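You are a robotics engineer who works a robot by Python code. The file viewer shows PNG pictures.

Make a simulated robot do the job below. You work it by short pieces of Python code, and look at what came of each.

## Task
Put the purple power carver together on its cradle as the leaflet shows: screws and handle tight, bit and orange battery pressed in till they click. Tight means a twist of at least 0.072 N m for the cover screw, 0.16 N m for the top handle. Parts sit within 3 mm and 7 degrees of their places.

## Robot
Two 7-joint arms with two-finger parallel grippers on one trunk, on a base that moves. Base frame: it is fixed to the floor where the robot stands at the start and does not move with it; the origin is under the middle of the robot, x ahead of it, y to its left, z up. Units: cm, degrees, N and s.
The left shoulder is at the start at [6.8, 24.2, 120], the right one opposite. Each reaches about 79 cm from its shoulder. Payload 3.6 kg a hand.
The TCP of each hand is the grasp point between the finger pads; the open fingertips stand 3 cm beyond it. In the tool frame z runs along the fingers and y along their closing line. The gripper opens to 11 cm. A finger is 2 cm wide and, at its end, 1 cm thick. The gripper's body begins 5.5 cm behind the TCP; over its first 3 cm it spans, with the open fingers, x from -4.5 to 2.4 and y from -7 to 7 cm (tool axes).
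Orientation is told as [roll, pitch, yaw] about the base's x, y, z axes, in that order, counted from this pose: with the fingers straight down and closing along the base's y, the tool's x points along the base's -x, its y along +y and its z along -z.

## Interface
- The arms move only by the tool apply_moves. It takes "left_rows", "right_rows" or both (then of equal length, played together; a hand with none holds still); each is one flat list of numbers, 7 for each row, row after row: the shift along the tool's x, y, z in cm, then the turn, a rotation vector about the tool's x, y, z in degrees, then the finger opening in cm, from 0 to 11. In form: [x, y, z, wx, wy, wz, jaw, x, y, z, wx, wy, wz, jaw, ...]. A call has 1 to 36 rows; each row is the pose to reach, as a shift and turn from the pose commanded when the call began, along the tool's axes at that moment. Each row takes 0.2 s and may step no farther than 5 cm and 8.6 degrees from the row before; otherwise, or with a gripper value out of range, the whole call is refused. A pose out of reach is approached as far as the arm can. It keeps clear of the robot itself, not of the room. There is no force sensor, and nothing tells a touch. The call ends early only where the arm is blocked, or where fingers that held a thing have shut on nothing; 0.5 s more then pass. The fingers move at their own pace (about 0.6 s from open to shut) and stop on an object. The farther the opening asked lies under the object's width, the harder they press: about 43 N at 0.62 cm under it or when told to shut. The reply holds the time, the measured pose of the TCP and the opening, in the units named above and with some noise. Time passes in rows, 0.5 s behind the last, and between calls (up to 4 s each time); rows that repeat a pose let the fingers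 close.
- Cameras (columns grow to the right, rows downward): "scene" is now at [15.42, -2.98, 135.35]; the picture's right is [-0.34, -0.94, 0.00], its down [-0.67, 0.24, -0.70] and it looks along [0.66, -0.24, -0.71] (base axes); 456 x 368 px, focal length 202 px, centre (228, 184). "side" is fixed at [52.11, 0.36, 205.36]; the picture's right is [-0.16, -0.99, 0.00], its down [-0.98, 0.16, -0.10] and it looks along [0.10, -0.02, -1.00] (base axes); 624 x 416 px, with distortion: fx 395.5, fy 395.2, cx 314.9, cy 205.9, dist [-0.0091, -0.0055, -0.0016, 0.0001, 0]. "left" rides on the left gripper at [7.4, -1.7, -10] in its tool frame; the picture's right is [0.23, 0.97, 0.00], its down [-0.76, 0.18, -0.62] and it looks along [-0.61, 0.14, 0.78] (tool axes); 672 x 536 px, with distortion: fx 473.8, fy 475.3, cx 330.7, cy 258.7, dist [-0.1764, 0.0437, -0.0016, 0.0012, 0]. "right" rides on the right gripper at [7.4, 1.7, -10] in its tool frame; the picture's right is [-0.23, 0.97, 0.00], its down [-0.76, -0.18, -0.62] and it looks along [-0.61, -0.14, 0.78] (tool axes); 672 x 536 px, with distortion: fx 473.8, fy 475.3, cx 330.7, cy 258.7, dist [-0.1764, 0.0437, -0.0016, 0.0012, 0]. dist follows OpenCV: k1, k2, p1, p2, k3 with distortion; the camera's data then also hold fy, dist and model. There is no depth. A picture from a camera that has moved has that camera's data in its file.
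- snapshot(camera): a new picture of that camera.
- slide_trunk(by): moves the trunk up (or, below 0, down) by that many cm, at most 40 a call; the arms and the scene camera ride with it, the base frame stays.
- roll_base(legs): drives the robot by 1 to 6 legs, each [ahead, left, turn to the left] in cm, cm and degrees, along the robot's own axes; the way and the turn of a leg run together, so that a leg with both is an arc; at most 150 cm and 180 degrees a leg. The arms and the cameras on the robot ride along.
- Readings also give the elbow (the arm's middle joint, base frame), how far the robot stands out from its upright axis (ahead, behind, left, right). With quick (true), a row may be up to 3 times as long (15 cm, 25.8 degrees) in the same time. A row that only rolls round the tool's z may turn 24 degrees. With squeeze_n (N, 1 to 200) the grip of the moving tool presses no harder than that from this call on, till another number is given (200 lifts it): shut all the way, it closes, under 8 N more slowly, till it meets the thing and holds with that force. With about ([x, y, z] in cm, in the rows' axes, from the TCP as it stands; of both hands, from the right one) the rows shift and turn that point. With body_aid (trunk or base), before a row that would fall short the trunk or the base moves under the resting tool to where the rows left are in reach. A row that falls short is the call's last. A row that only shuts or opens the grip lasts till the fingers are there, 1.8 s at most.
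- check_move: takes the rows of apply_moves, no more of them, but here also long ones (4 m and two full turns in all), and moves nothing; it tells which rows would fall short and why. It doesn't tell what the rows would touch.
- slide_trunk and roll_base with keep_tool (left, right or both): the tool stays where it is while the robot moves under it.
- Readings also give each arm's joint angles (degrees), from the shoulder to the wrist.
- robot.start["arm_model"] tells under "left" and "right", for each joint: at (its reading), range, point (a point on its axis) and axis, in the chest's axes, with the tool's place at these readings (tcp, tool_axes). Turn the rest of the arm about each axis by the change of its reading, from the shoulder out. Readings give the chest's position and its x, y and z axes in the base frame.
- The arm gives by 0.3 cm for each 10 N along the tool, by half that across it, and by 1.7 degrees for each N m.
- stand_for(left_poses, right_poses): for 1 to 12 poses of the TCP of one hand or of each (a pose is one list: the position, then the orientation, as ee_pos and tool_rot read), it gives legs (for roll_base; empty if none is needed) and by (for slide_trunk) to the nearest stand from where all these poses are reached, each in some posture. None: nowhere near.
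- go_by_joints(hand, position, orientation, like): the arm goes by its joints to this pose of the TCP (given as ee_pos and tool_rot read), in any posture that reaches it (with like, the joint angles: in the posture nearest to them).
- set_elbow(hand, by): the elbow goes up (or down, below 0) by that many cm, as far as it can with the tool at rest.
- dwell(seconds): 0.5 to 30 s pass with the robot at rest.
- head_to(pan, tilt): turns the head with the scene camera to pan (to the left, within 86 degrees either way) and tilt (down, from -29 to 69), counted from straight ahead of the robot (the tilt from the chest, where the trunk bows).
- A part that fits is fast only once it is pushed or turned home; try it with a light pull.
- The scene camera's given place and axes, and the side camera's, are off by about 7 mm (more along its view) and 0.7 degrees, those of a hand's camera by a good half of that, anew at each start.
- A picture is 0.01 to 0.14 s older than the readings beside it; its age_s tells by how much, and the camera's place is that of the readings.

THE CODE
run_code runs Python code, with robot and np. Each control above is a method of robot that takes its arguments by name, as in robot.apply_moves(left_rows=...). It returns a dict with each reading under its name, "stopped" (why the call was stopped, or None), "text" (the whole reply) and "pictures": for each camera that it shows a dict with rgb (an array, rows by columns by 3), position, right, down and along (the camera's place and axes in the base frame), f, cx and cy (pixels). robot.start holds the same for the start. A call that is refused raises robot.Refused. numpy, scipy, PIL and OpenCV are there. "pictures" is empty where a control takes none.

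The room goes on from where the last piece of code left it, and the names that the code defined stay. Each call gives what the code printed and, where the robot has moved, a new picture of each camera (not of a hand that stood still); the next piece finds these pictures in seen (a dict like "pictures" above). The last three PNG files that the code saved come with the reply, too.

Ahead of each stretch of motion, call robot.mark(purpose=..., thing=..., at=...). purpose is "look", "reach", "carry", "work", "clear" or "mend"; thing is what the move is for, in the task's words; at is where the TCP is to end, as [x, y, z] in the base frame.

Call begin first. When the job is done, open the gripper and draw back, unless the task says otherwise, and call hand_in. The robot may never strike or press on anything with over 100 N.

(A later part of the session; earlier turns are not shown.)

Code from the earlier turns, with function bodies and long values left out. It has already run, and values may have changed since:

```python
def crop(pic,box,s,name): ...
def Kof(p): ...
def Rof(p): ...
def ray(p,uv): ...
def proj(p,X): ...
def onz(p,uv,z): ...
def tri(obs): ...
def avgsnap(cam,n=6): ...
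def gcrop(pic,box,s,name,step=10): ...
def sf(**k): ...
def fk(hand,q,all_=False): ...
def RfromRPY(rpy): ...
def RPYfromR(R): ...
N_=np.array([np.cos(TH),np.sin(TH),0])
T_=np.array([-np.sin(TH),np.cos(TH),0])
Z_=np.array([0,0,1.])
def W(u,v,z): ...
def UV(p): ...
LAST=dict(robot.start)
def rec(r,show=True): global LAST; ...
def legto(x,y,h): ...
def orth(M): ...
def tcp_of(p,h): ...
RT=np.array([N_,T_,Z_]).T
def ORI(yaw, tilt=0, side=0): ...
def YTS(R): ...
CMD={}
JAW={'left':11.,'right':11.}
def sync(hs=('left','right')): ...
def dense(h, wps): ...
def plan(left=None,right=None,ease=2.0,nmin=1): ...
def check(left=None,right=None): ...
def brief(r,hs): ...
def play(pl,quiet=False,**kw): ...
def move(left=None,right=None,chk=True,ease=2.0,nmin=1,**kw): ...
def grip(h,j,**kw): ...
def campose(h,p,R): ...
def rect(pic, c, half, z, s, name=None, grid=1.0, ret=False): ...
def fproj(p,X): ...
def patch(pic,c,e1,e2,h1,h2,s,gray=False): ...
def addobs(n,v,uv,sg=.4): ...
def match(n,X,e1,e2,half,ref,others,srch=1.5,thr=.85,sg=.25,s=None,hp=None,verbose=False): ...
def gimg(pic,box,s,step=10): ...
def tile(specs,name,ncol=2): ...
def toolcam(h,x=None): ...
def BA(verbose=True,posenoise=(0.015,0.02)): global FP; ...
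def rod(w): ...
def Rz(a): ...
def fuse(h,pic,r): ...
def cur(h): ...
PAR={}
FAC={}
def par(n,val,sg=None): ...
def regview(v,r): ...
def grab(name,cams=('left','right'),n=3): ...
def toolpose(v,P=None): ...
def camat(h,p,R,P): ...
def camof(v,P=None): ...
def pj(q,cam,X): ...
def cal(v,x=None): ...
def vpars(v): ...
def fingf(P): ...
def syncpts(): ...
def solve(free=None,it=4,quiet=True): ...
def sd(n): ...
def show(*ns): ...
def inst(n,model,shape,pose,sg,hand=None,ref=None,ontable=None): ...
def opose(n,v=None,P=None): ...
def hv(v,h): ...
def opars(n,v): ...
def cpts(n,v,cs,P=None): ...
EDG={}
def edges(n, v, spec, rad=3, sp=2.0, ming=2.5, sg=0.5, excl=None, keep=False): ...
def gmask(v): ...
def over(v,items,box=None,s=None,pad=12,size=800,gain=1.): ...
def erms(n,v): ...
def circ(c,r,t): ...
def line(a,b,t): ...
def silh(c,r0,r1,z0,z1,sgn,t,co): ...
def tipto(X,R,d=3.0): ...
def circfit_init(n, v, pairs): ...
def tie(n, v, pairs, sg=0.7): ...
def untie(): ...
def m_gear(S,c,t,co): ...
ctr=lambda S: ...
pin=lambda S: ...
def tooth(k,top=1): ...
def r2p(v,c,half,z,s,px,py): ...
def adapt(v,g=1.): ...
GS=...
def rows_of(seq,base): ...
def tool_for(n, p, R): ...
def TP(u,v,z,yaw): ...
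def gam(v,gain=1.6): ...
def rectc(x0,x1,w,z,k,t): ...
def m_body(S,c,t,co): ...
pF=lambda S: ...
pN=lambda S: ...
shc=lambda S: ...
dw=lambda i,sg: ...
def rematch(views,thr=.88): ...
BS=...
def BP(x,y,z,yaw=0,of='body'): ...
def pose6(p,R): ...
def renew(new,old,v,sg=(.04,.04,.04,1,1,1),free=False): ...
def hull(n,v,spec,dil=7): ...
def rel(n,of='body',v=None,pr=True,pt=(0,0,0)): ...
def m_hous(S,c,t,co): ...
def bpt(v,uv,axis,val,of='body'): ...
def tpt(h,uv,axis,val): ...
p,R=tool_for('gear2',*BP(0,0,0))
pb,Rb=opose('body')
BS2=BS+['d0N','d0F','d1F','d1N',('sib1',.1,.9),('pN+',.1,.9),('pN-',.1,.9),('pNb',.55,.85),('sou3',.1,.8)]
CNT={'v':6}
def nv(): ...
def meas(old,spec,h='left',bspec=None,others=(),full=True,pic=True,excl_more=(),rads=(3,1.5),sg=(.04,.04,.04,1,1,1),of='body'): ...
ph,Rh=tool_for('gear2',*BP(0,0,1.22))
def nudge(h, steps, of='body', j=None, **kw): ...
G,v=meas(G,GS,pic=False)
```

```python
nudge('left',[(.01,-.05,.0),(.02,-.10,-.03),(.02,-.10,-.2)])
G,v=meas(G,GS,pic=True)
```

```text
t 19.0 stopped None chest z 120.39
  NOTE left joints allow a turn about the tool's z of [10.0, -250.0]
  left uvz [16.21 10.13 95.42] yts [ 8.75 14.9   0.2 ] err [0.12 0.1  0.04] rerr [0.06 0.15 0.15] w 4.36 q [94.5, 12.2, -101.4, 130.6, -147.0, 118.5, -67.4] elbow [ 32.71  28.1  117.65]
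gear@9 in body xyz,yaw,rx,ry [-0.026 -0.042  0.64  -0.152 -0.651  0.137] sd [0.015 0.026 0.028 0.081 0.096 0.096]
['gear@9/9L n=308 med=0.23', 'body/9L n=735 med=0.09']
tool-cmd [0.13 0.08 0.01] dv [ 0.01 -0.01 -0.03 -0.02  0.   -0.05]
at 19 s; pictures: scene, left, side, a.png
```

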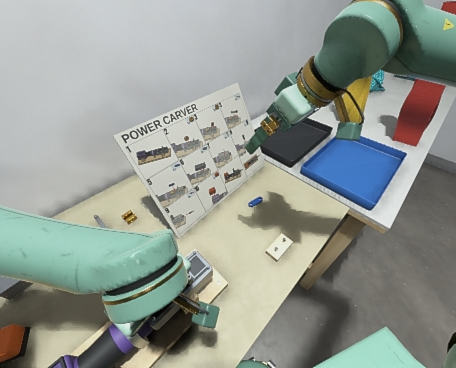

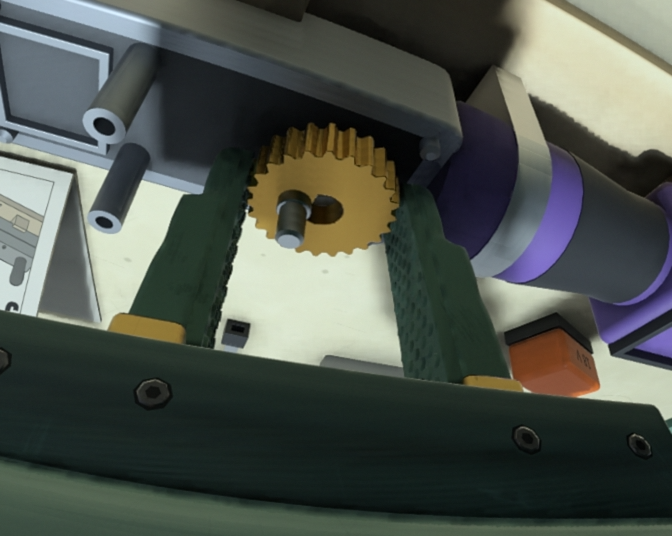

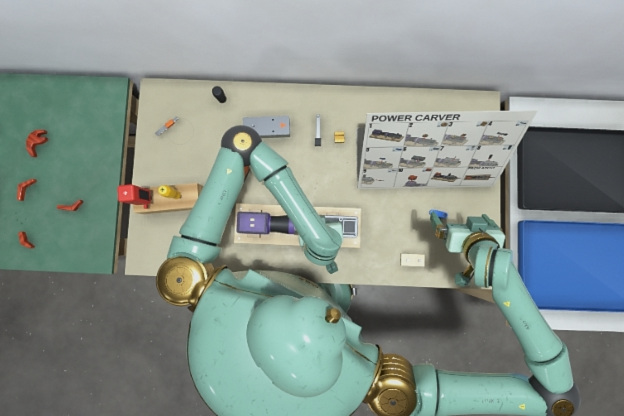

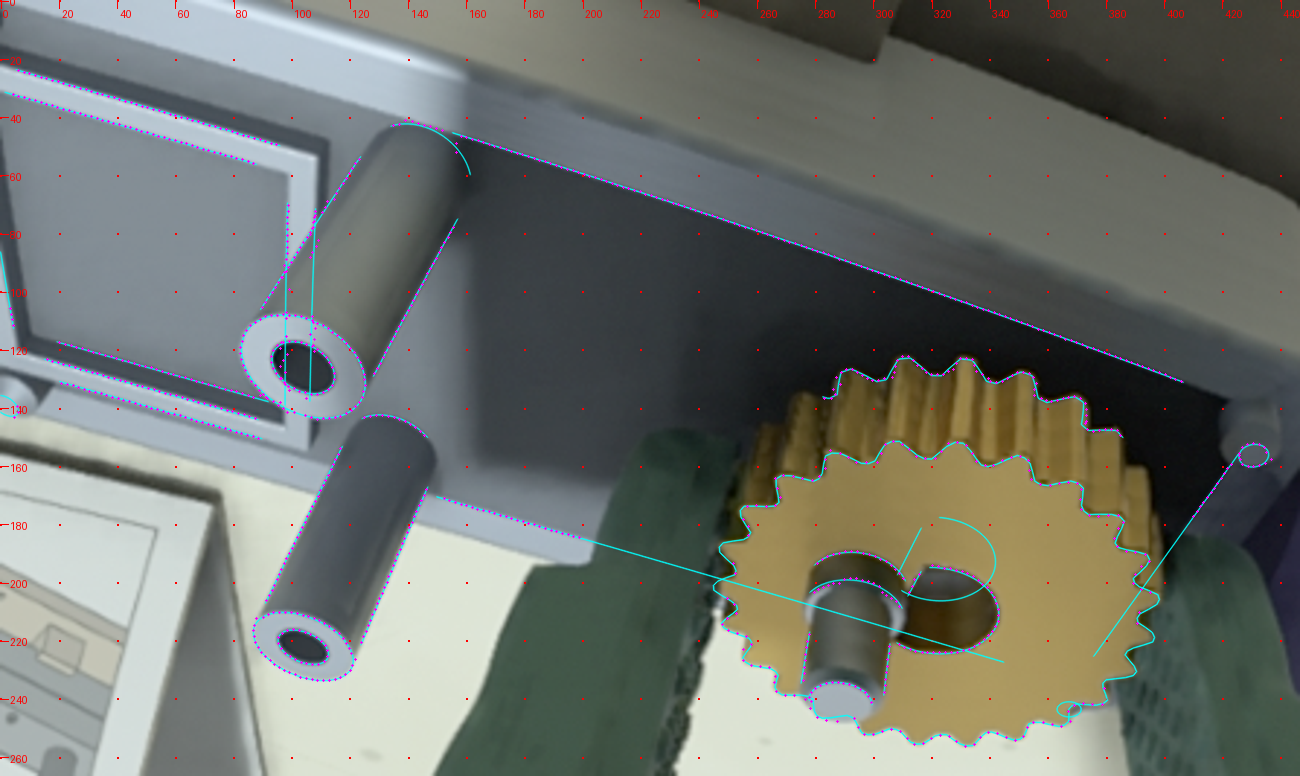

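```python
nudge('left',[(0,0,-.25),(0,0,-.6),(0,0,-.88)])
G,v=meas(G,GS,pic=False)
```

```text
t 20.0 stopped None chest z 120.24
  NOTE left joints allow a turn about the tool's z of [10.0, -250.0]
  left uvz [16.22 10.16 94.77] yts [ 8.88 14.99  0.1 ] err [0.13 0.13 0.27] rerr [-0.02  0.05  0.26] w 4.36 q [95.3, 11.7, -103.1, 130.4, -146.2, 116.3, -65.4] elbow [ 32.71  28.12 118.1 ]
gear@10 in body xyz,yaw,rx,ry [-0.011 -0.042 -0.027 -0.567 -0.179  0.259] sd [0.015 0.026 0.027 0.082 0.094 0.097]
['gear@10/10L n=301 med=0.22', 'body/10L n=698 med=0.10']
tool-cmd [0.1  0.07 0.22] dv [-0.04 -0.05 -0.05 -0.01  0.02  0.03]
at 20 s; pictures: scene, left, side
```

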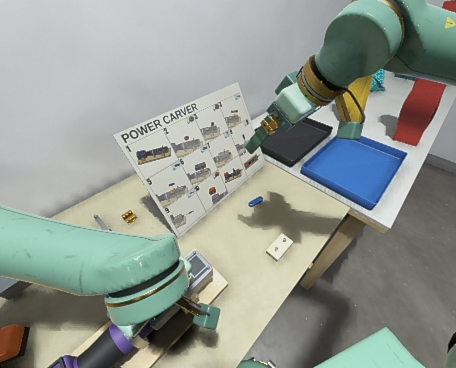

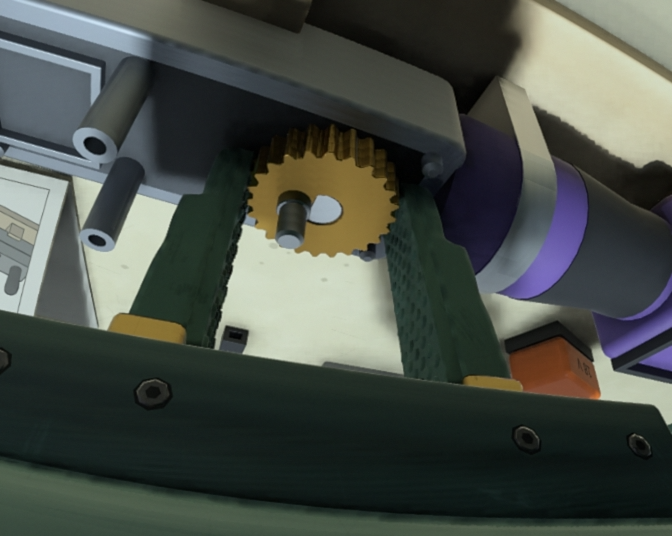

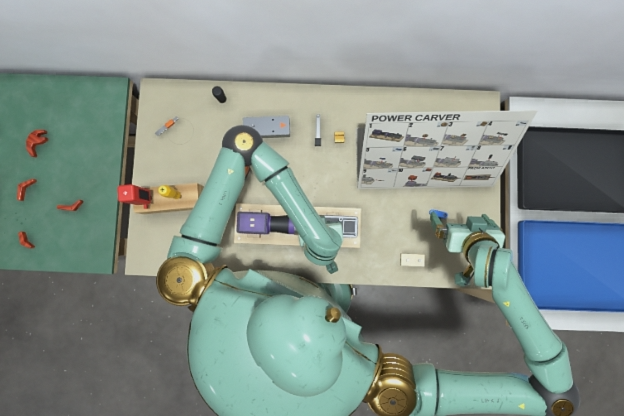

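```python
def m_guide(S,c,t,co):
    a,b,h,g_,f=S   # half length, half width, height, half groove, floor height
    sg={'+':1,'-':-1}
    if c[0]=='T': return line((-a,sg[c[1]]*b,h),(a,sg[c[1]]*b,h),t)
    if c[0]=='G': return line((-a,sg[c[1]]*g_,h),(a,sg[c[1]]*g_,h),t)
    if c[0]=='F': return line((-a,sg[c[1]]*g_,f),(a,sg[c[1]]*g_,f),t)
    if c[0]=='B': return line((-a,sg[c[1]]*b,0),(a,sg[c[1]]*b,0),t)
    x=sg[c[1]]*a
    if c[0]=='e': return line((x,sg[c[2]]*g_,h),(x,sg[c[2]]*b,h),t)
    if c[0]=='f': return line((x,-g_,f),(x,g_,f),t)
    if c[0]=='b': return line((x,-b,0),(x,b,0),t)
    if c[0]=='v': return line((x,sg[c[2]]*b,0),(x,sg[c[2]]*b,h),t)
    if c[0]=='w': return line((x,sg[c[2]]*g_,f),(x,sg[c[2]]*g_,h),t)
par('s_guide',[1.5,1.6,1.7,.65,.6],[.1,.1,.4,.2,.4])
inst('guide0',m_guide,'s_guide',[45.1,4.7,PAR['table'][0],270],[1,1,1,10,1e-4,1e-4],ontable=0)
gc=lambda sx,sy,top:(lambda S:(sx*S[0],sy*S[1],S[2]*top))
tie('guide0','1L',[(gc(1,-1,0),(263.7,220.3)),(gc(-1,-1,0),(287,214.3)),(gc(1,-1,1),(262,227)),(gc(-1,-1,1),(285.8,221)),(gc(1,1,1),(270.8,248)),(gc(-1,1,1),(294.5,242.3)),(lambda S:(S[0],S[3],S[2]),(268.5,241.8)),(lambda S:(S[0],-S[3],S[2]),(264.3,233.3))])
solve(['o_guide0','s_guide']);show('o_guide0','s_guide')
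o=PAR['o_guide0'];Rg=ORI(o[3]-180,-27);pg=tipto(W(o[0],o[1]-.3,o[2]+1.15),Rg,2.7)
Rs=ORI(90.3,-27);ps=tipto(BP(9.0,0,1.15)[0],Rs,2.7)
p0=CMD['left'][0]
check(left=[dict(p=p0+6*Z_),dict(p=pg-Rg[:,2]*14+2*T_,R=Rg),dict(p=pg),dict(p=pg-Rg[:,2]*14+2*T_),dict(p=ps+5*Z_,R=Rs),dict(p=ps)])
Rr=ORI(0,0);pr_=tipto(W(43.5,11.2,84.4),Rr)
check(left=[dict(p=p0+6*Z_),dict(p=pr_+10*Z_,R=Rr),dict(p=pr_),dict(p=pr_+12*Z_),dict(p=BP(12.7,0,8)[0],R=ORI(90,0)),dict(p=BP(12.7,0,3.5)[0])])
print(UV(tri([(cal('1L'),(247.5,257.5)),(cal('5L'),(136,257.5))])[0]))
```

```text
o_guide0 [ 44.723   5.052  84.004 274.094   0.      0.   ] sd [0.077 0.041 0.01  0.955 0.    0.   ]
s_guide [1.492 1.576 1.454 0.657 0.6  ] sd [0.03  0.044 0.122 0.065 0.4  ]
check 30 rows: every row is in reach
check 27 rows: every row is in reach
[48.08  0.04 84.28]
at 20 s; pictures: scene, side
```

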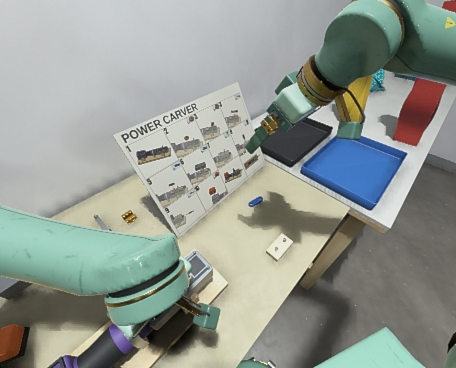

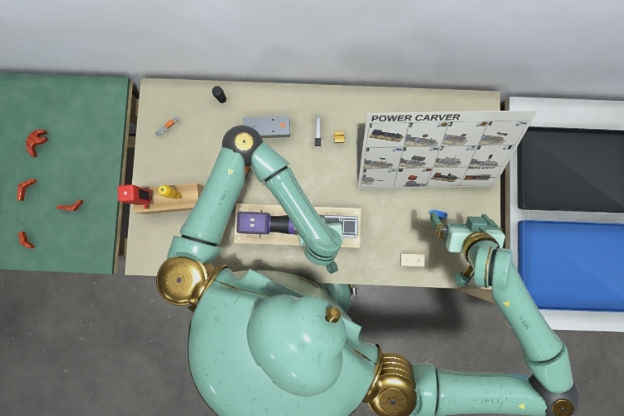

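```python
robot.mark(purpose='clear',thing='crank gear',at=list(CMD['left'][0]+4*Z_))
grip('left',4.78,quiet=True)
print(LAST['left_width'])
o=PAR['o_guide0'];Rg=ORI(o[3]-180,-30);pg=tipto(BP(.5,0,.95,of='guide0')[0],Rg)
robot.mark(purpose='reach',thing='brass guide',at=list(pg))
p0=CMD['left'][0]
move(left=[dict(p=p0+2*Z_+.05*T_,v=1.5,b=0),dict(p=p0+8*Z_,b=5,j=5),dict(p=pg-Rg[:,2]*15+1*T_,R=Rg,b=7),dict(p=pg-Rg[:,2]*4,v=3.5)])
k=nv();grab(k,('left',));print(k)
```

```text
4.9
check 21 rows: every row is in reach
t 25.8 stopped None chest z 120.24
  NOTE left joints allow a turn about the tool's z of [140.0, -230.0]
  left uvz [44.6   8.06 90.82] yts [ 93.89 -30.04  -0.01] err [ 0.09  0.01 -0.19] rerr [-0.04 -0.01 -0.2 ] w 4.93 q [64.6, 36.3, -63.0, 87.0, -128.4, 77.4, -41.8] elbow [ 30.48  43.24 106.75]
11
at 26 s; pictures: scene, left, side
```

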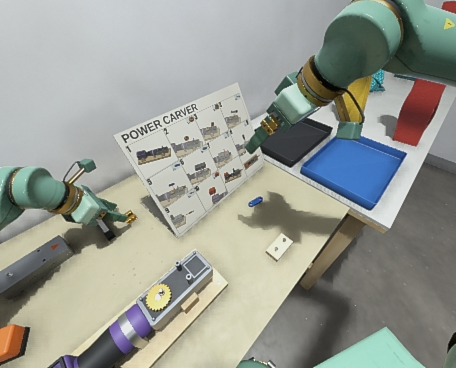

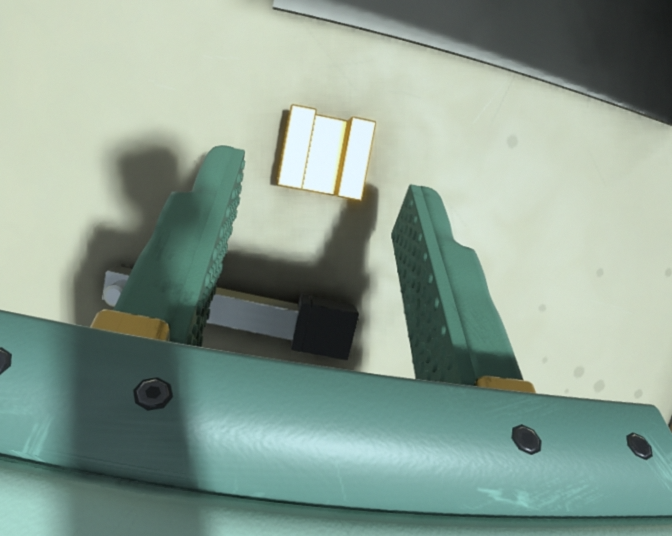

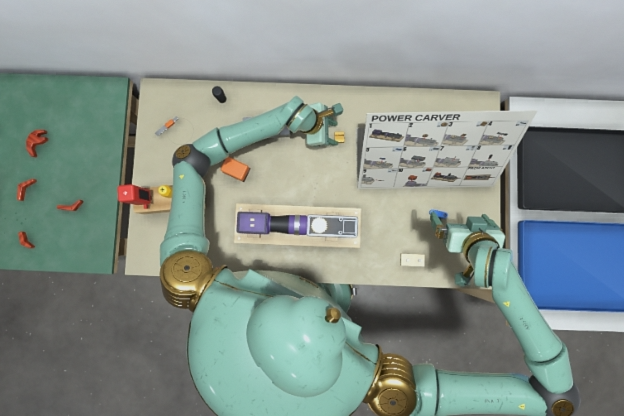

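```python
rematch(['6L','10L','11L'])
GU=[(c,.12,.88) for c in('T+','T-','G+','G-','e++','e+-','e-+','e--','f+','f-')]
tile([over('11L',[('guide0',GU)],size=800),(gam('11L'),(90,255,370,370),3)],'a.png')
```

```text
tab0 ['10L'] tab1 ['11L'] tab4 ['11L'] tab5 ['11L'] tab7 ['10L', '11L']
at 26 s; pictures: a.png
```

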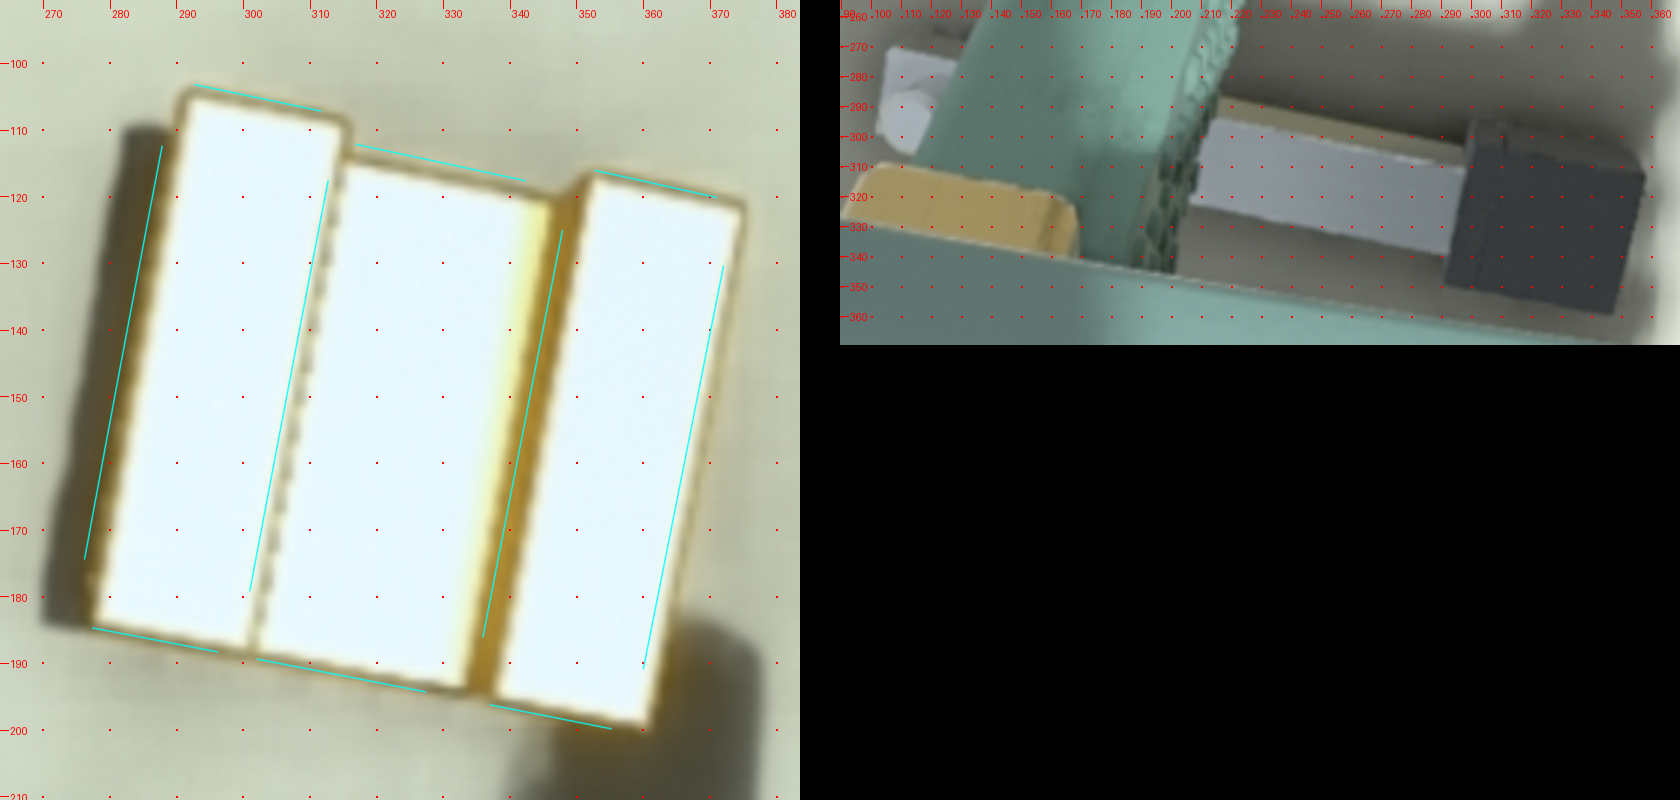

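```python
GU=[(c,.12,.88,p_) for c,p_ in(('T+',1),('T-',-1),('G+',-1),('G-',1),('e++',-1),('e+-',1),('e-+',1),('e--',-1),('f+',-1),('f-',1))]
gc=lambda sx,sy,top:(lambda S:(sx*(S[0]+.04),sy*(S[1]+.04),S[2]*top))
tie('guide0','1L',[(gc(1,-1,0),(263.7,220.3)),(gc(-1,-1,0),(287,214.3)),(gc(1,-1,1),(262,227)),(gc(-1,-1,1),(285.8,221)),(gc(1,1,1),(270.8,248)),(gc(-1,1,1),(294.5,242.3))],sg=.5)
FAC[('tie','guide0')]=FAC.pop(('tmp','guide0','1L'))
for rad in(3,1.5):
    edges('guide0','11L',GU,rad=rad);solve(it=3)
show('o_guide0','s_guide','dv_11L','cal_left');print(erms('guide0','11L'))
adapt('11L')
o=PAR['o_guide0'];Rg=ORI(o[3]-180,-30);pg=tipto(BP(.5,0,.95,of='guide0')[0],Rg)
move(left=[dict(p=pg,R=Rg,j=4.4,v=1.6)],chk=False)
grip('left',0,squeeze_n=25)
k=nv();grab(k,('left',));v=k+'L'
inst('guide@'+k,m_guide,'s_guide',o,[.2,.2,.03,2,1,1],hand='left',ref=v);G='guide@'+k
for rad in(4,1.5):
    edges(G,v,GU,rad=rad);solve(['o_'+G])
show('o_'+G);tile([over(v,[G])],'a.png')
```

```text
o_guide0 [ 44.688   5.074  84.01  274.567   0.      0.   ] sd [0.027 0.025 0.027 0.124 0.    0.   ]
s_guide [1.436 1.545 1.49  0.704 0.287] sd [0.007 0.007 0.056 0.004 0.075]
dv_11L [ 0.037  0.015  0.002  0.009 -0.008 -0.023] sd [0.03  0.024 0.033 0.049 0.049 0.046]
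cal_left [ 0.245 -0.153  0.254  0.001  0.106  0.16 ] sd [0.012 0.017 0.036 0.033 0.035 0.03 ]
guide0/11L n=176 med=0.08
t 27.3 stopped None chest z 120.24
  NOTE left joints allow a turn about the tool's z of [140.0, -230.0]
  left uvz [44.44  6.06 87.71] yts [ 94.69 -29.94   0.1 ] err [-0.16 -0.01  0.15] rerr [0.05 0.09 0.07] w 4.49 q [62.7, 32.0, -64.0, 82.0, -130.1, 73.8, -40.8] elbow [ 29.99  40.99 105.1 ]
t 28.2 stopped None chest z 120.24
  NOTE left joints allow a turn about the tool's z of [140.0, -230.0]
  left uvz [44.41  6.11 87.67] yts [ 94.78 -29.87   0.2 ] err [-0.2   0.04  0.11] rerr [0.11 0.18 0.11] w 3.12 q [62.7, 32.0, -64.0, 81.9, -130.1, 73.9, -40.9] elbow [ 30.14  40.96 105.19]
o_guide@12 [ 44.608   5.073  84.067 274.86   -0.079   0.696] sd [0.018 0.004 0.017 0.118 0.194 0.736]
at 28 s; pictures: scene, left, side, a.png
```

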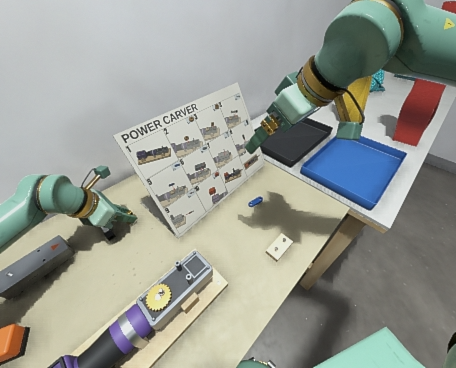

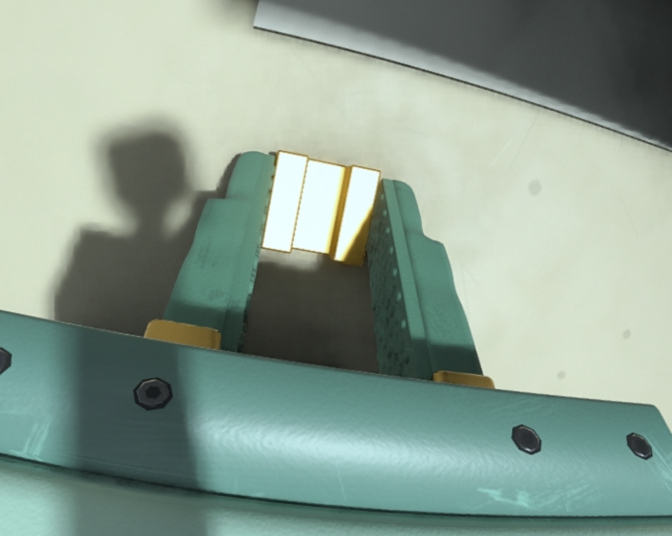

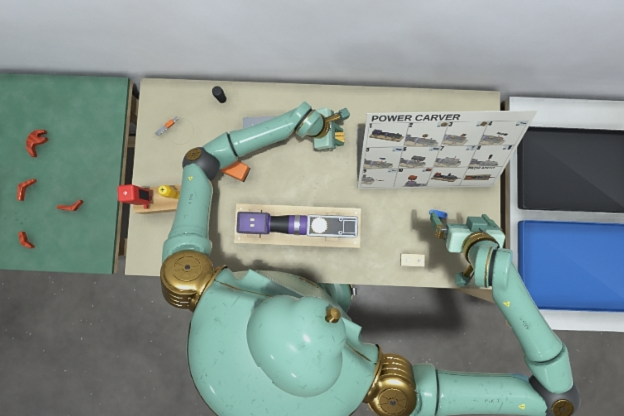

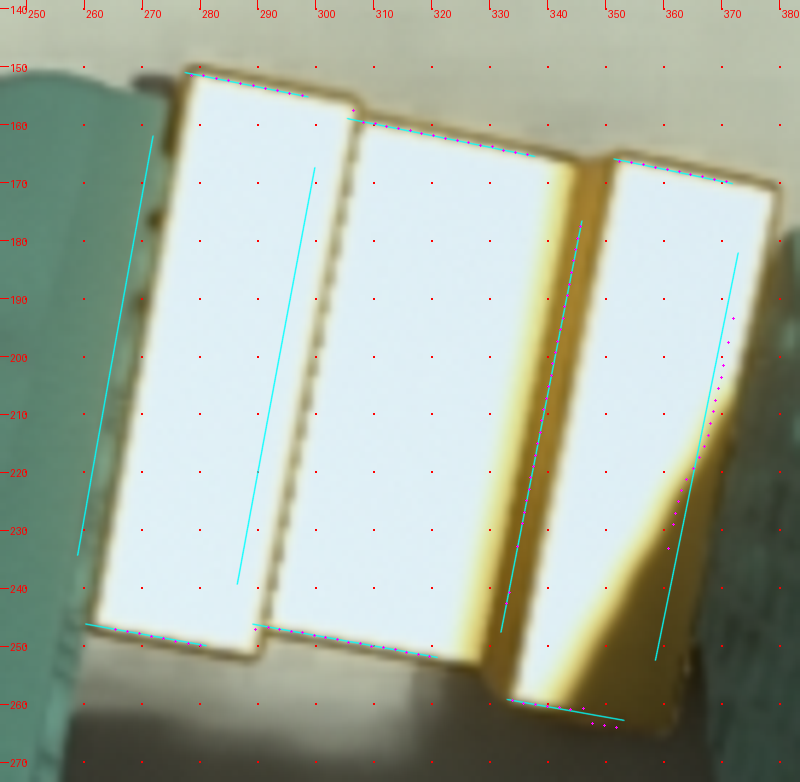

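```python
PAR['o_'+G][0]-=.11;PAR['o_'+G][4:]=0
GU1=[g_ if g_[0] not in('T-','e--') else (('T-',.6,.9,-1) if g_[0]=='T-' else ('e--',.05,.2,-1)) for g_ in GU]
for rad in(2.5,1.5):
    edges(G,v,GU1,rad=rad);solve(['o_'+G])
FAC[('on',G)]=(['o_'+G,'table'],lambda P,n=G:np.r_[(P['o_'+n][2:3]-P['table'])/.01,P['o_'+n][4:]/.3])
solve();show('o_'+G,'s_guide');print(erms(G,v))
ph,Rh=tool_for(G,*BP(8.7,0,.62));print(UV(ph),YTS(Rh))
robot.mark(purpose='carry',thing='brass guide',at=list(ph-.62*Z_))
p0=CMD['left'][0]
move(left=[dict(p=p0+12*Z_+5*T_-1*N_,v=3.5,b=6),dict(p=ph+7*Z_+1*T_,R=Rh,b=5),dict(p=ph+1.5*Z_,b=1,v=3),dict(p=ph,v=1.2)])
BS3=['pFt','pFh','pNt','pNh','d1F','d1N']+[('sou%d'%k,.08,.92) for k in(1,2,3)]+[('sin%d'%k,.08,.92) for k in range(4)]+[('inl1',.42,.93),('inl3',.07,.6)]
G,v=meas(G,GU1,bspec=BS3,rads=(5,2.5,1.5))
```

```text
o_guide@12 [ 44.497   5.064  84.012 274.878   0.017   0.011] sd [0.041 0.041 0.02  0.118 0.164 0.272]
s_guide [1.437 1.546 1.498 0.7   0.295] sd [0.007 0.007 0.056 0.004 0.068]
guide@12/12L n=151 med=0.08
[16.91  2.55 95.73] [ 90.22 -29.89   0.19]
check 15 rows: every row is in reach
t 31.5 stopped None chest z 120.2
  NOTE left joints allow a turn about the tool's z of [280.0, -170.0]
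  left uvz [16.93  2.44 95.9 ] yts [ 90.38 -29.89   0.11] err [ 0.03 -0.11  0.17] rerr [ 0.   -0.07  0.21] w 3.12 q [69.4, 24.5, -80.5, 130.6, -157.7, 95.3, 6.7] elbow [ 30.86  36.3  106.43]
guide@13 in body xyz,yaw,rx,ry [ 8.768  0.064  0.786  0.199 -0.688  0.239] sd [0.016 0.016 0.032 0.103 0.611 0.195]
['guide@13/13L n=181 med=0.13', 'body/13L n=139 med=0.17']
tool-cmd [ 0.05 -0.09  0.2 ] dv [ 0.03  0.02  0.04  0.04 -0.04  0.02]
at 32 s; pictures: scene, left, side, a.png
```

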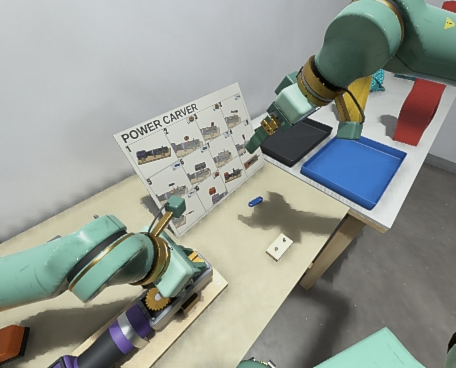

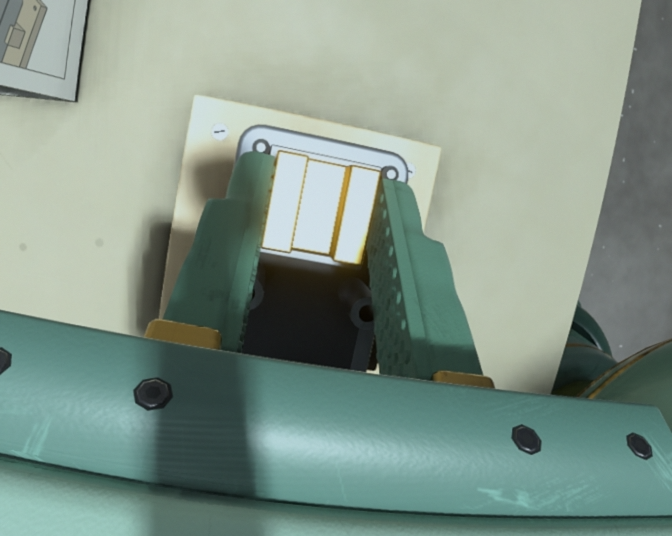

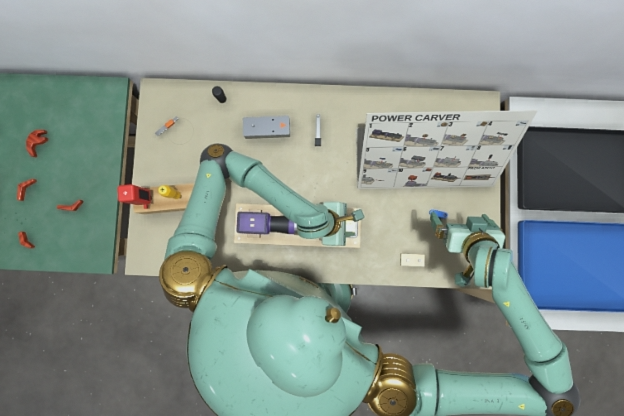

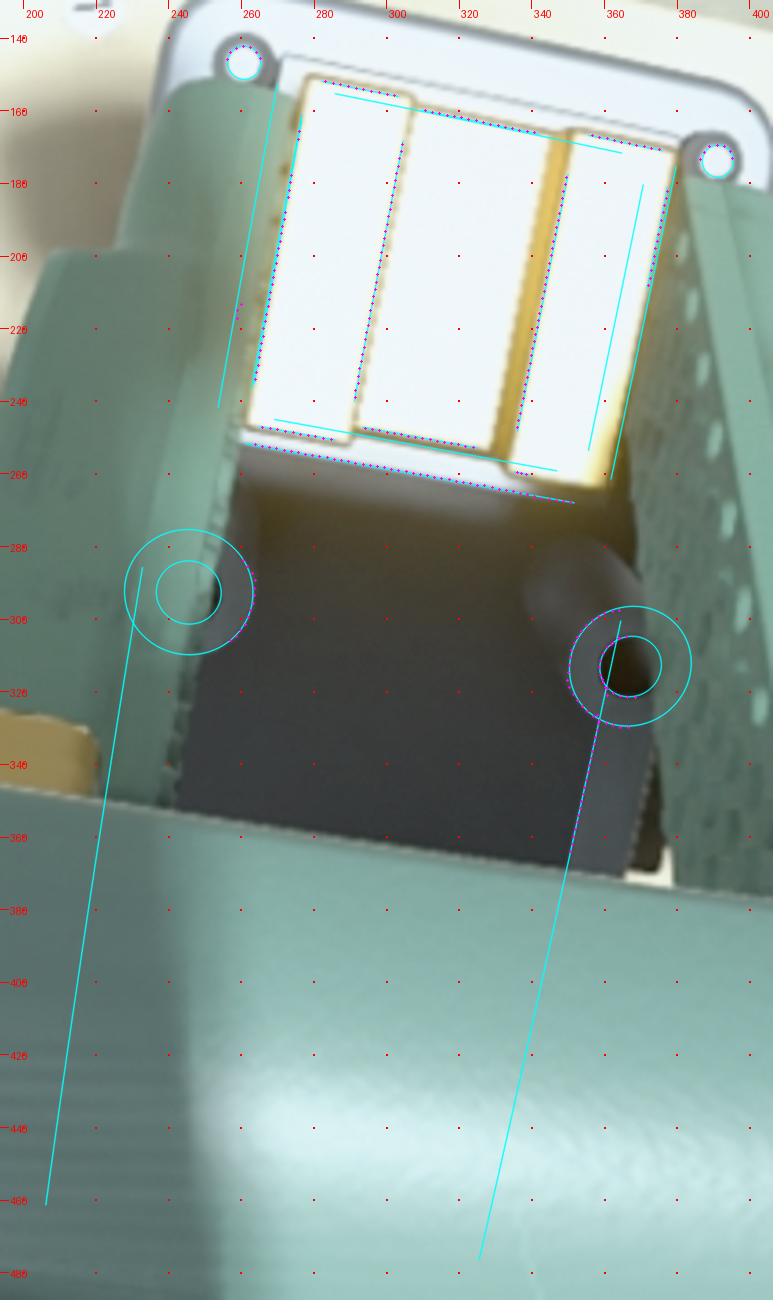

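```python
S=PAR['s_body'];xs=(S[11]+S[12])/2;print(xs)
nudge('left',[(xs-8.768,-.075,-.2),(xs-8.768,-.075,-.42),(xs-8.768,-.075,-.68)])
G,v=meas(G,GU1,bspec=BS3,rads=(4,2.5,1.5),pic=False,sg=(.03,.03,.03,.5,1,.3))
```

```text
8.695906908125362
t 32.5 stopped None chest z 120.2
  NOTE left joints allow a turn about the tool's z of [280.0, -170.0]
  left uvz [16.73  2.6  95.22] yts [ 90.32 -29.91   0.05] err [-0.1  -0.03  0.17] rerr [-0.01 -0.12  0.17] w 3.12 q [68.5, 24.8, -81.2, 130.6, -158.8, 94.6, 6.9] elbow [ 30.98  37.1  106.14]
guide@14 in body xyz,yaw,rx,ry [ 8.645 -0.067  0.045  0.155 -0.862  0.055] sd [0.016 0.009 0.027 0.099 0.277 0.195]
['guide@14/14L n=182 med=0.12', 'body/14L n=135 med=0.17']
tool-cmd [-0.04 -0.03  0.17] dv [ 0.06 -0.02 -0.    0.02 -0.04  0.  ]
at 33 s; pictures: scene, left, side
```

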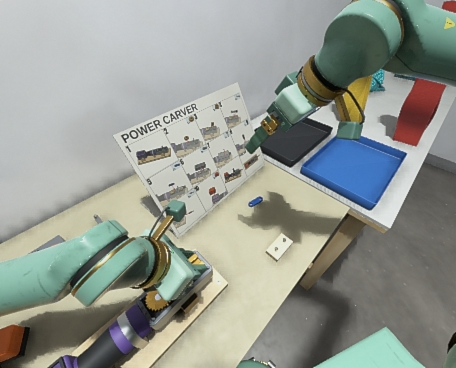

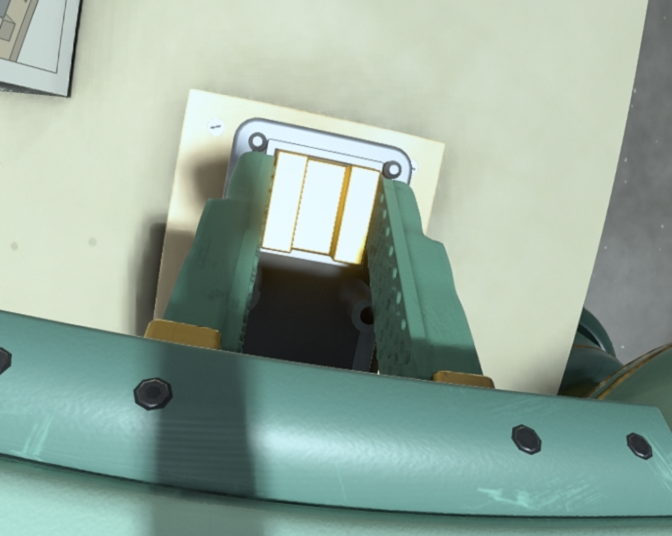

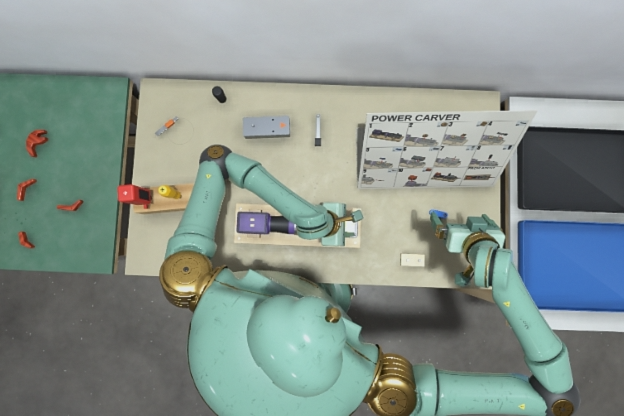

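```python
tile([(gam('5L'),(225,240,285,325),9),(gam('1L'),(310,190,360,280),9),(gam('11L',2.2),(275,280,370,370),8),(gam('6L',2.2),(215,300,270,360),12),(gam('2R'),(620,10,672,100),9),(gam('1R'),(612,140,672,225),9)],'a.png',3)
```

```text
at 33 s; pictures: none, as the robot has not moved
```

View /workdir/runs/start0/a.png

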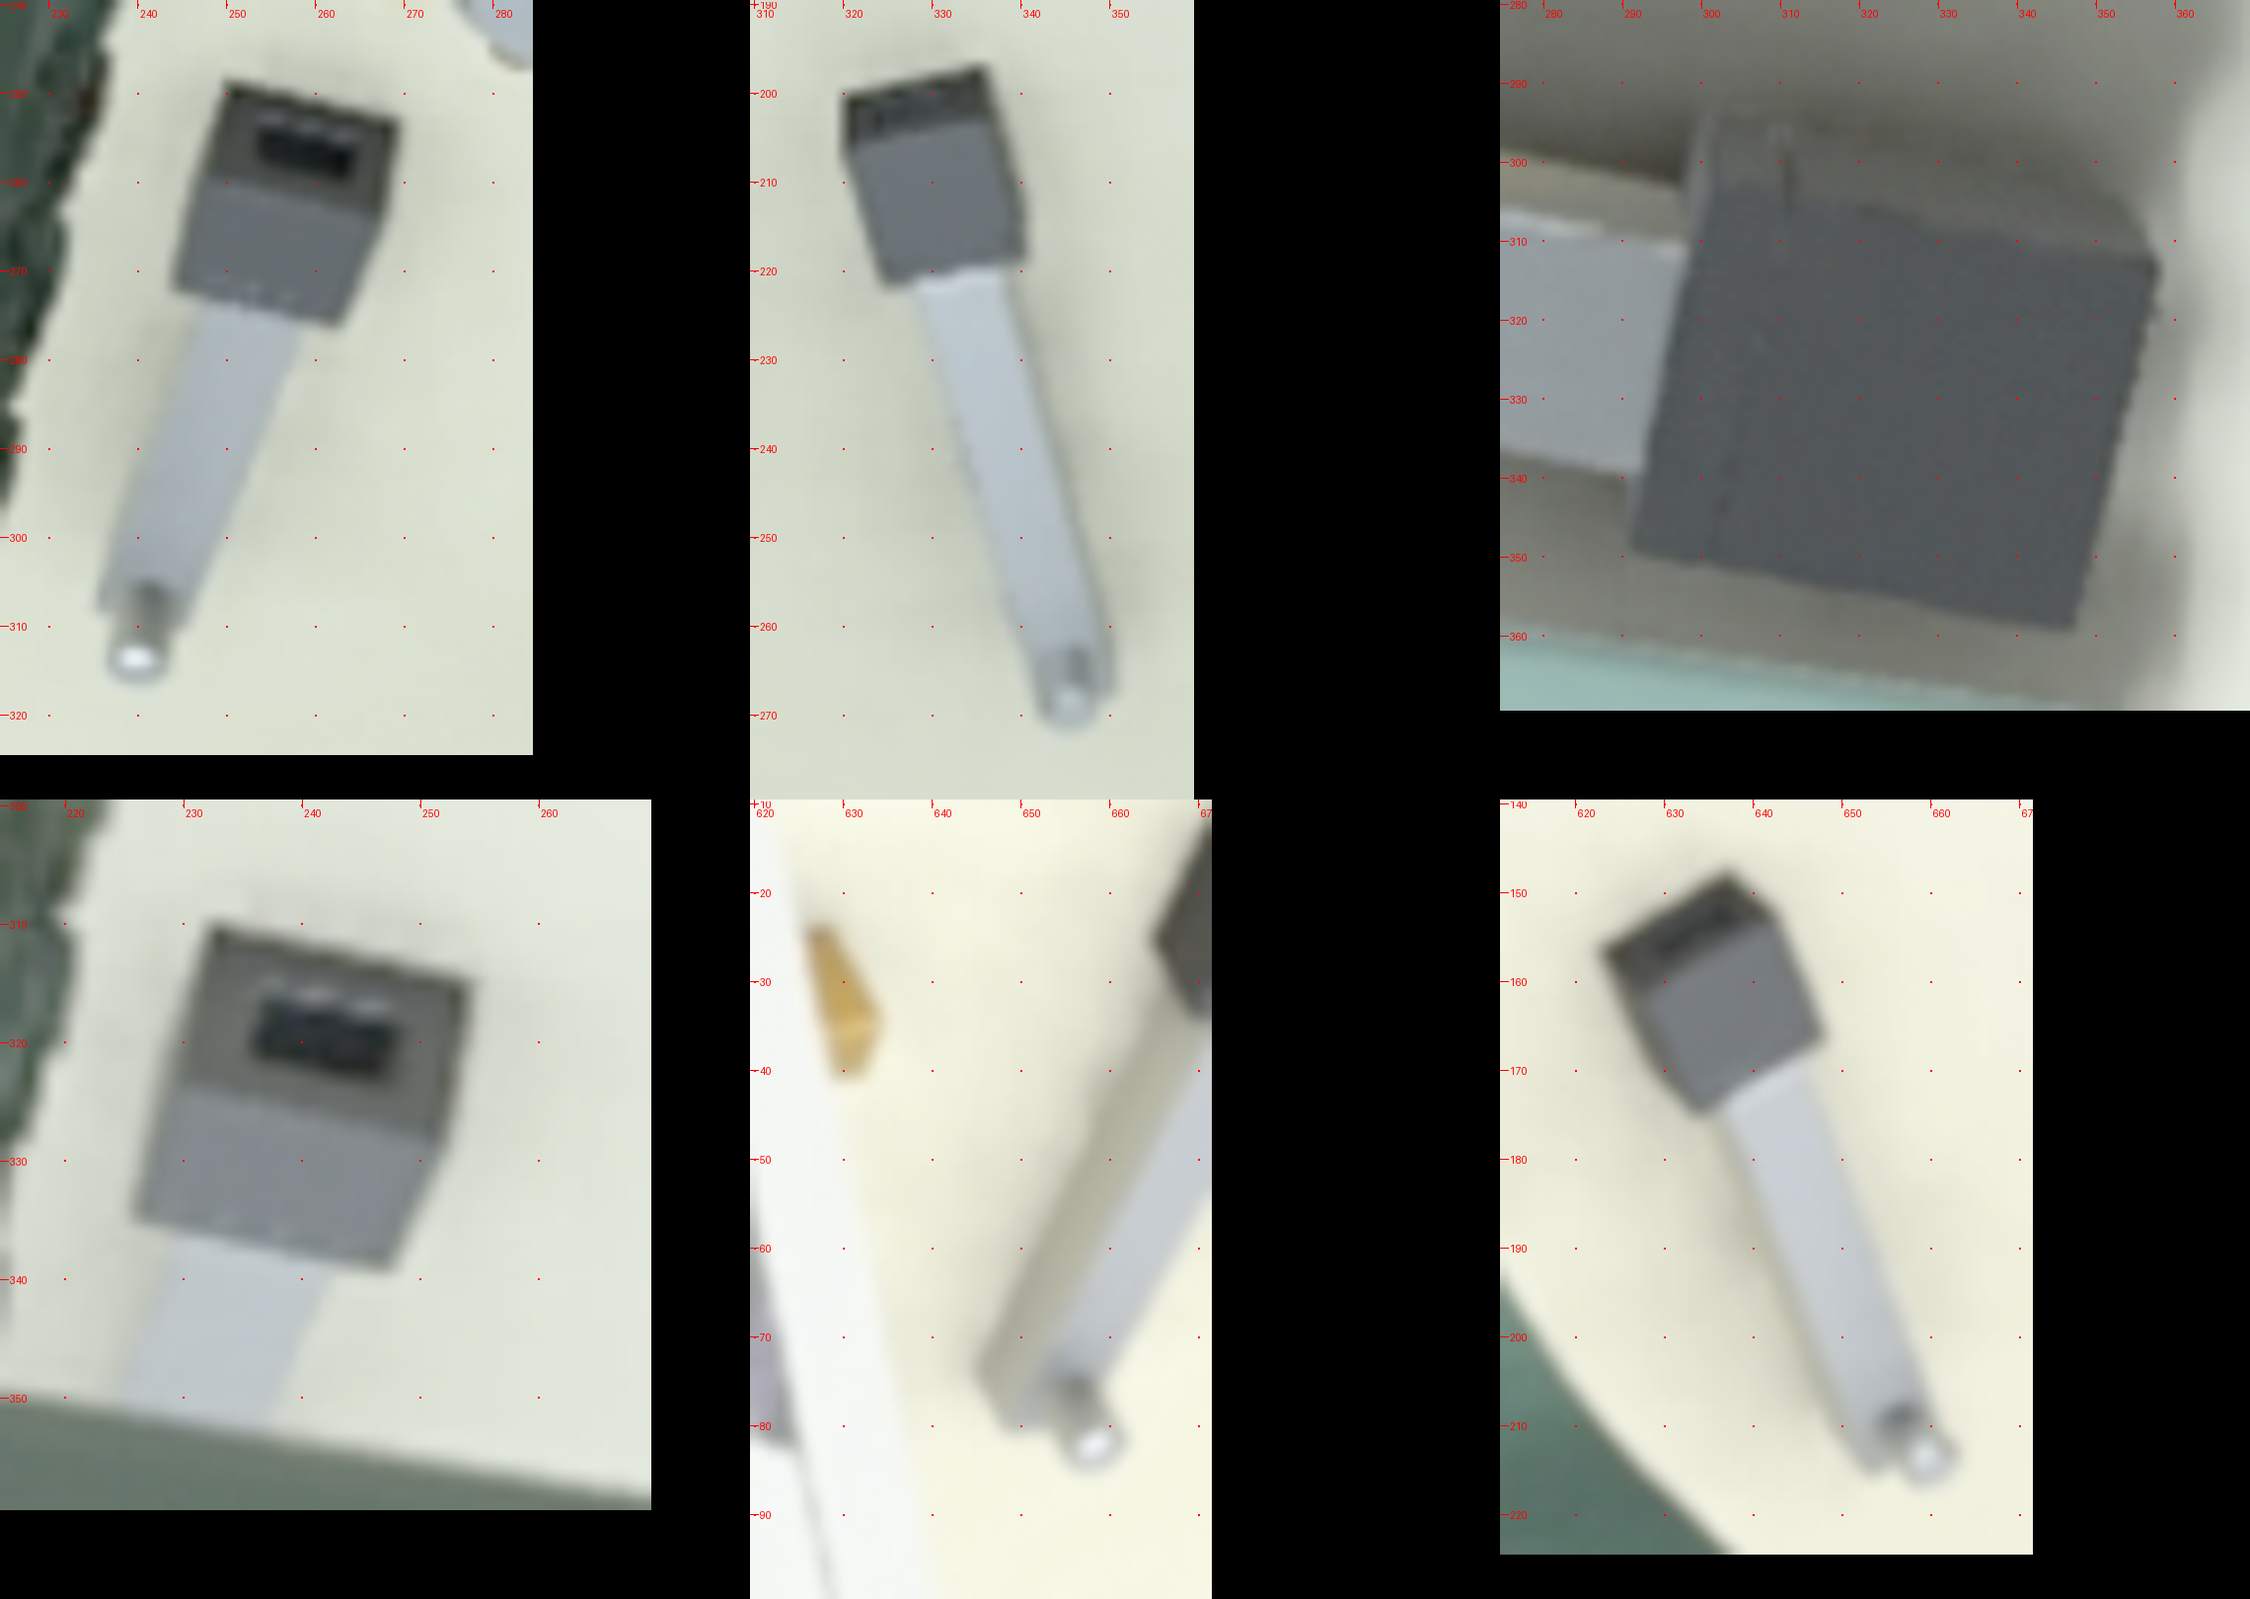

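```python
SG={'+':1,'-':-1}
def m_ram(S,c,t,co):
    x0,bw,bh,xa,xb,cw,z0,z1,rp,rt,hp,sw,s0,s1=S
    if c=='pin': return circ((0,0,hp),rt,t)
    if c=='pinb': return circ((0,0,bh),rp,t)
    if c=='pinc': return circ((0,0,hp-.15),rp,t)
    if c in('pin+','pin-'): return silh((0,0),rp,rp,bh,hp-.15,SG[c[-1]],t,co)
    if c[:2]=='bt': return line((x0,SG[c[2]]*bw,bh),(xa,SG[c[2]]*bw,bh),t)
    if c[:2]=='bb': return line((x0,SG[c[2]]*bw,0),(xa,SG[c[2]]*bw,0),t)
    if c=='be': return line((x0,-bw,bh),(x0,bw,bh),t)
    if c[:2]=='ct': return rectc(xa,xb,cw,z1,int(c[2]),t)
    if c[:2]=='cb': return rectc(xa,xb,cw,z0,int(c[2]),t)
    if c[:2]=='cv': return line((xb,SG[c[2]]*cw,z0),(xb,SG[c[2]]*cw,z1),t)
    if c[:2]=='cr': return line((xa,SG[c[2]]*cw,z0),(xa,SG[c[2]]*cw,z1),t)
    if c=='st': return line((xb,-sw,s1),(xb,sw,s1),t)
    if c=='sb': return line((xb,-sw,s0),(xb,sw,s0),t)
    if c[:2]=='sv': return line((xb,SG[c[2]]*sw,s0),(xb,SG[c[2]]*sw,s1),t)
par('s_ram',[-.5,.6,1.2,7.2,9.4,.9,-.2,1.5,.4,.3,2.4,.55,.3,1.],[.2,.1,.2,.5,.5,.2,.3,.3,.05,.05,.3,.1,.3,.3])
inst('ram0',m_ram,'s_ram',[52.2,11.7,84.05,182],[1,1,.3,10,1e-4,3])
cc=lambda ix,sy,iz:(lambda S:(S[3+ix],sy*S[5],S[6+iz]));rpin=lambda S:(0,0,S[10])
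tie('ram0','5L',[(cc(1,1,0),(249.6,248.2)),(cc(1,-1,0),(269.8,252.8)),(cc(1,1,1),(247,259.3)),(cc(1,-1,1),(268,264)),(cc(0,1,1),(243.5,272.4)),(cc(0,-1,1),(263,276.7)),(rpin,(239.8,313.5))],.4)
tie('ram0','1L',[(cc(1,1,0),(319.6,200.3)),(cc(1,-1,0),(336.3,196.4)),(cc(1,1,1),(319.7,206.7)),(cc(0,1,1),(324.2,222.2)),(cc(0,-1,1),(341,218.7)),(rpin,(345.4,268.5))],.4)
tie('ram0','11L',[(cc(1,1,1),(358.5,312.3)),(cc(1,-1,1),(347.3,359.8)),(cc(0,-1,1),(291,349.6)),(cc(0,1,1),(300.3,301.6)),(rpin,(112,295.7))],.4)
tie('ram0','6L',[(cc(1,1,0),(232,309.7)),(cc(1,-1,0),(254.7,314.9)),(cc(0,1,1),(225.4,335)),(cc(0,-1,1),(247.7,339.6)),(lambda S:(S[4],S[11],S[13]),(235,321)),(lambda S:(S[4],-S[11],S[12]),(249,316.6))],.4)
tie('ram0','2R',[(rpin,(658.2,82))],.4);tie('ram0','1R',[(rpin,(659.5,213.3)),(cc(1,1,0),(622.3,156.3)),(cc(1,-1,0),(637.3,147.3)),(cc(0,-1,1),(648.5,166.7))],.4)
solve(['o_ram0','s_ram'],it=8);show('o_ram0','s_ram')
RS=[('bt+',.15,.85),('bt-',.15,.85)]+[('ct%d'%k,.15,.85) for k in range(4)]+[('cb0',.15,.85),('cv+',.2,.8),('cv-',.2,.8)]
for v_ in('5L','1L','6L'): edges('ram0',v_,RS,rad=1.3)
edges('ram0','11L',RS[:6]+[('bb+',.05,.95),('be',.1,.4)],rad=2)
for k_ in[k_ for k_ in FAC if k_[0]=='tmp']: FAC[('tie',)+k_[1:]]=FAC.pop(k_)
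def m_link(S,c,t,co):
    L,r,rh,h=S
    if c[0]=='h': return circ((SG[c[1]]*L,0,h),rh,t)
    if c[0]=='k': return circ((SG[c[1]]*L,0,0),rh,t)
    z=h if c[0] in'es' else 0
    if c[0] in'ed': return circ((SG[c[1]]*L,0,z),r,(t-.5)/2+(.5 if c[1]=='-' else 0))
    return line((-L,SG[c[1]]*r,z),(L,SG[c[1]]*r,z),t)
par('s_link',[2,.8,.45,.5],[.3,.2,.1,.2])
a=UV(onz(cal('1R'),(277,201.7),84.5));b=UV(onz(cal('1R'),(250,214.5),84.5));print(a,b)
inst('link0',m_link,'s_link',[*(a+b)[:2]/2,84.0,np.degrees(np.arctan2(*(b-a)[[1,0]]))%360],[1,1,1,10,1e-4,1e-4],ontable=0)
LS=['h+','h-','e+','e-','s+','s-']
for rad in(1.5,1):
    edges('link0','1R',['h+','h-','e+','s+'],rad=rad);edges('link0','0R',['h-','s+',('e-',0,.4)],rad=rad);solve(['o_link0','s_link'])
solve(it=3);show('o_ram0','s_ram','o_link0','s_link','table')
tile([over('11L',['ram0'],size=700,gain=2),over('5L',['ram0'],size=500),over('1R',[('link0',LS+['t-','d-'])],size=700),over('0R',[('link0',LS+['t-','d-'])],size=700)],'b.png')
```

```text
o_ram0 [ 50.994  12.02   83.814 182.761   0.      1.467] sd [0.031 0.015 0.138 0.11  0.    0.628]
s_ram [-0.5    0.6    1.2    6.925  9.219  0.986  0.026  1.333  0.4    0.3    2.138  0.539  0.295  0.969] sd [0.2   0.1   0.2   0.025 0.025 0.006 0.127 0.126 0.05  0.05  0.14  0.023 0.131 0.132]
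[ 22.76 -24.45  84.5 ] [ 22.11 -28.12  84.5 ]
o_ram0 [ 50.971  12.009  83.812 182.623   0.      2.011] sd [0.036 0.021 0.049 0.08  0.    0.307]
s_ram [-0.606  0.6    1.114  6.894  9.213  0.987 -0.056  1.242  0.4    0.3    2.144  0.539  0.224  0.896] sd [0.031 0.003 0.022 0.025 0.027 0.003 0.032 0.029 0.05  0.05  0.046 0.023 0.048 0.048]
o_link0 [ 22.324 -26.183  84.012 260.107   0.      0.   ] sd [0.052 0.052 0.021 0.454 0.    0.   ]
s_link [1.878 0.876 0.392 0.711] sd [0.018 0.018 0.013 0.091]
table [84.012] sd [0.018]
at 33 s; pictures: b.png
```

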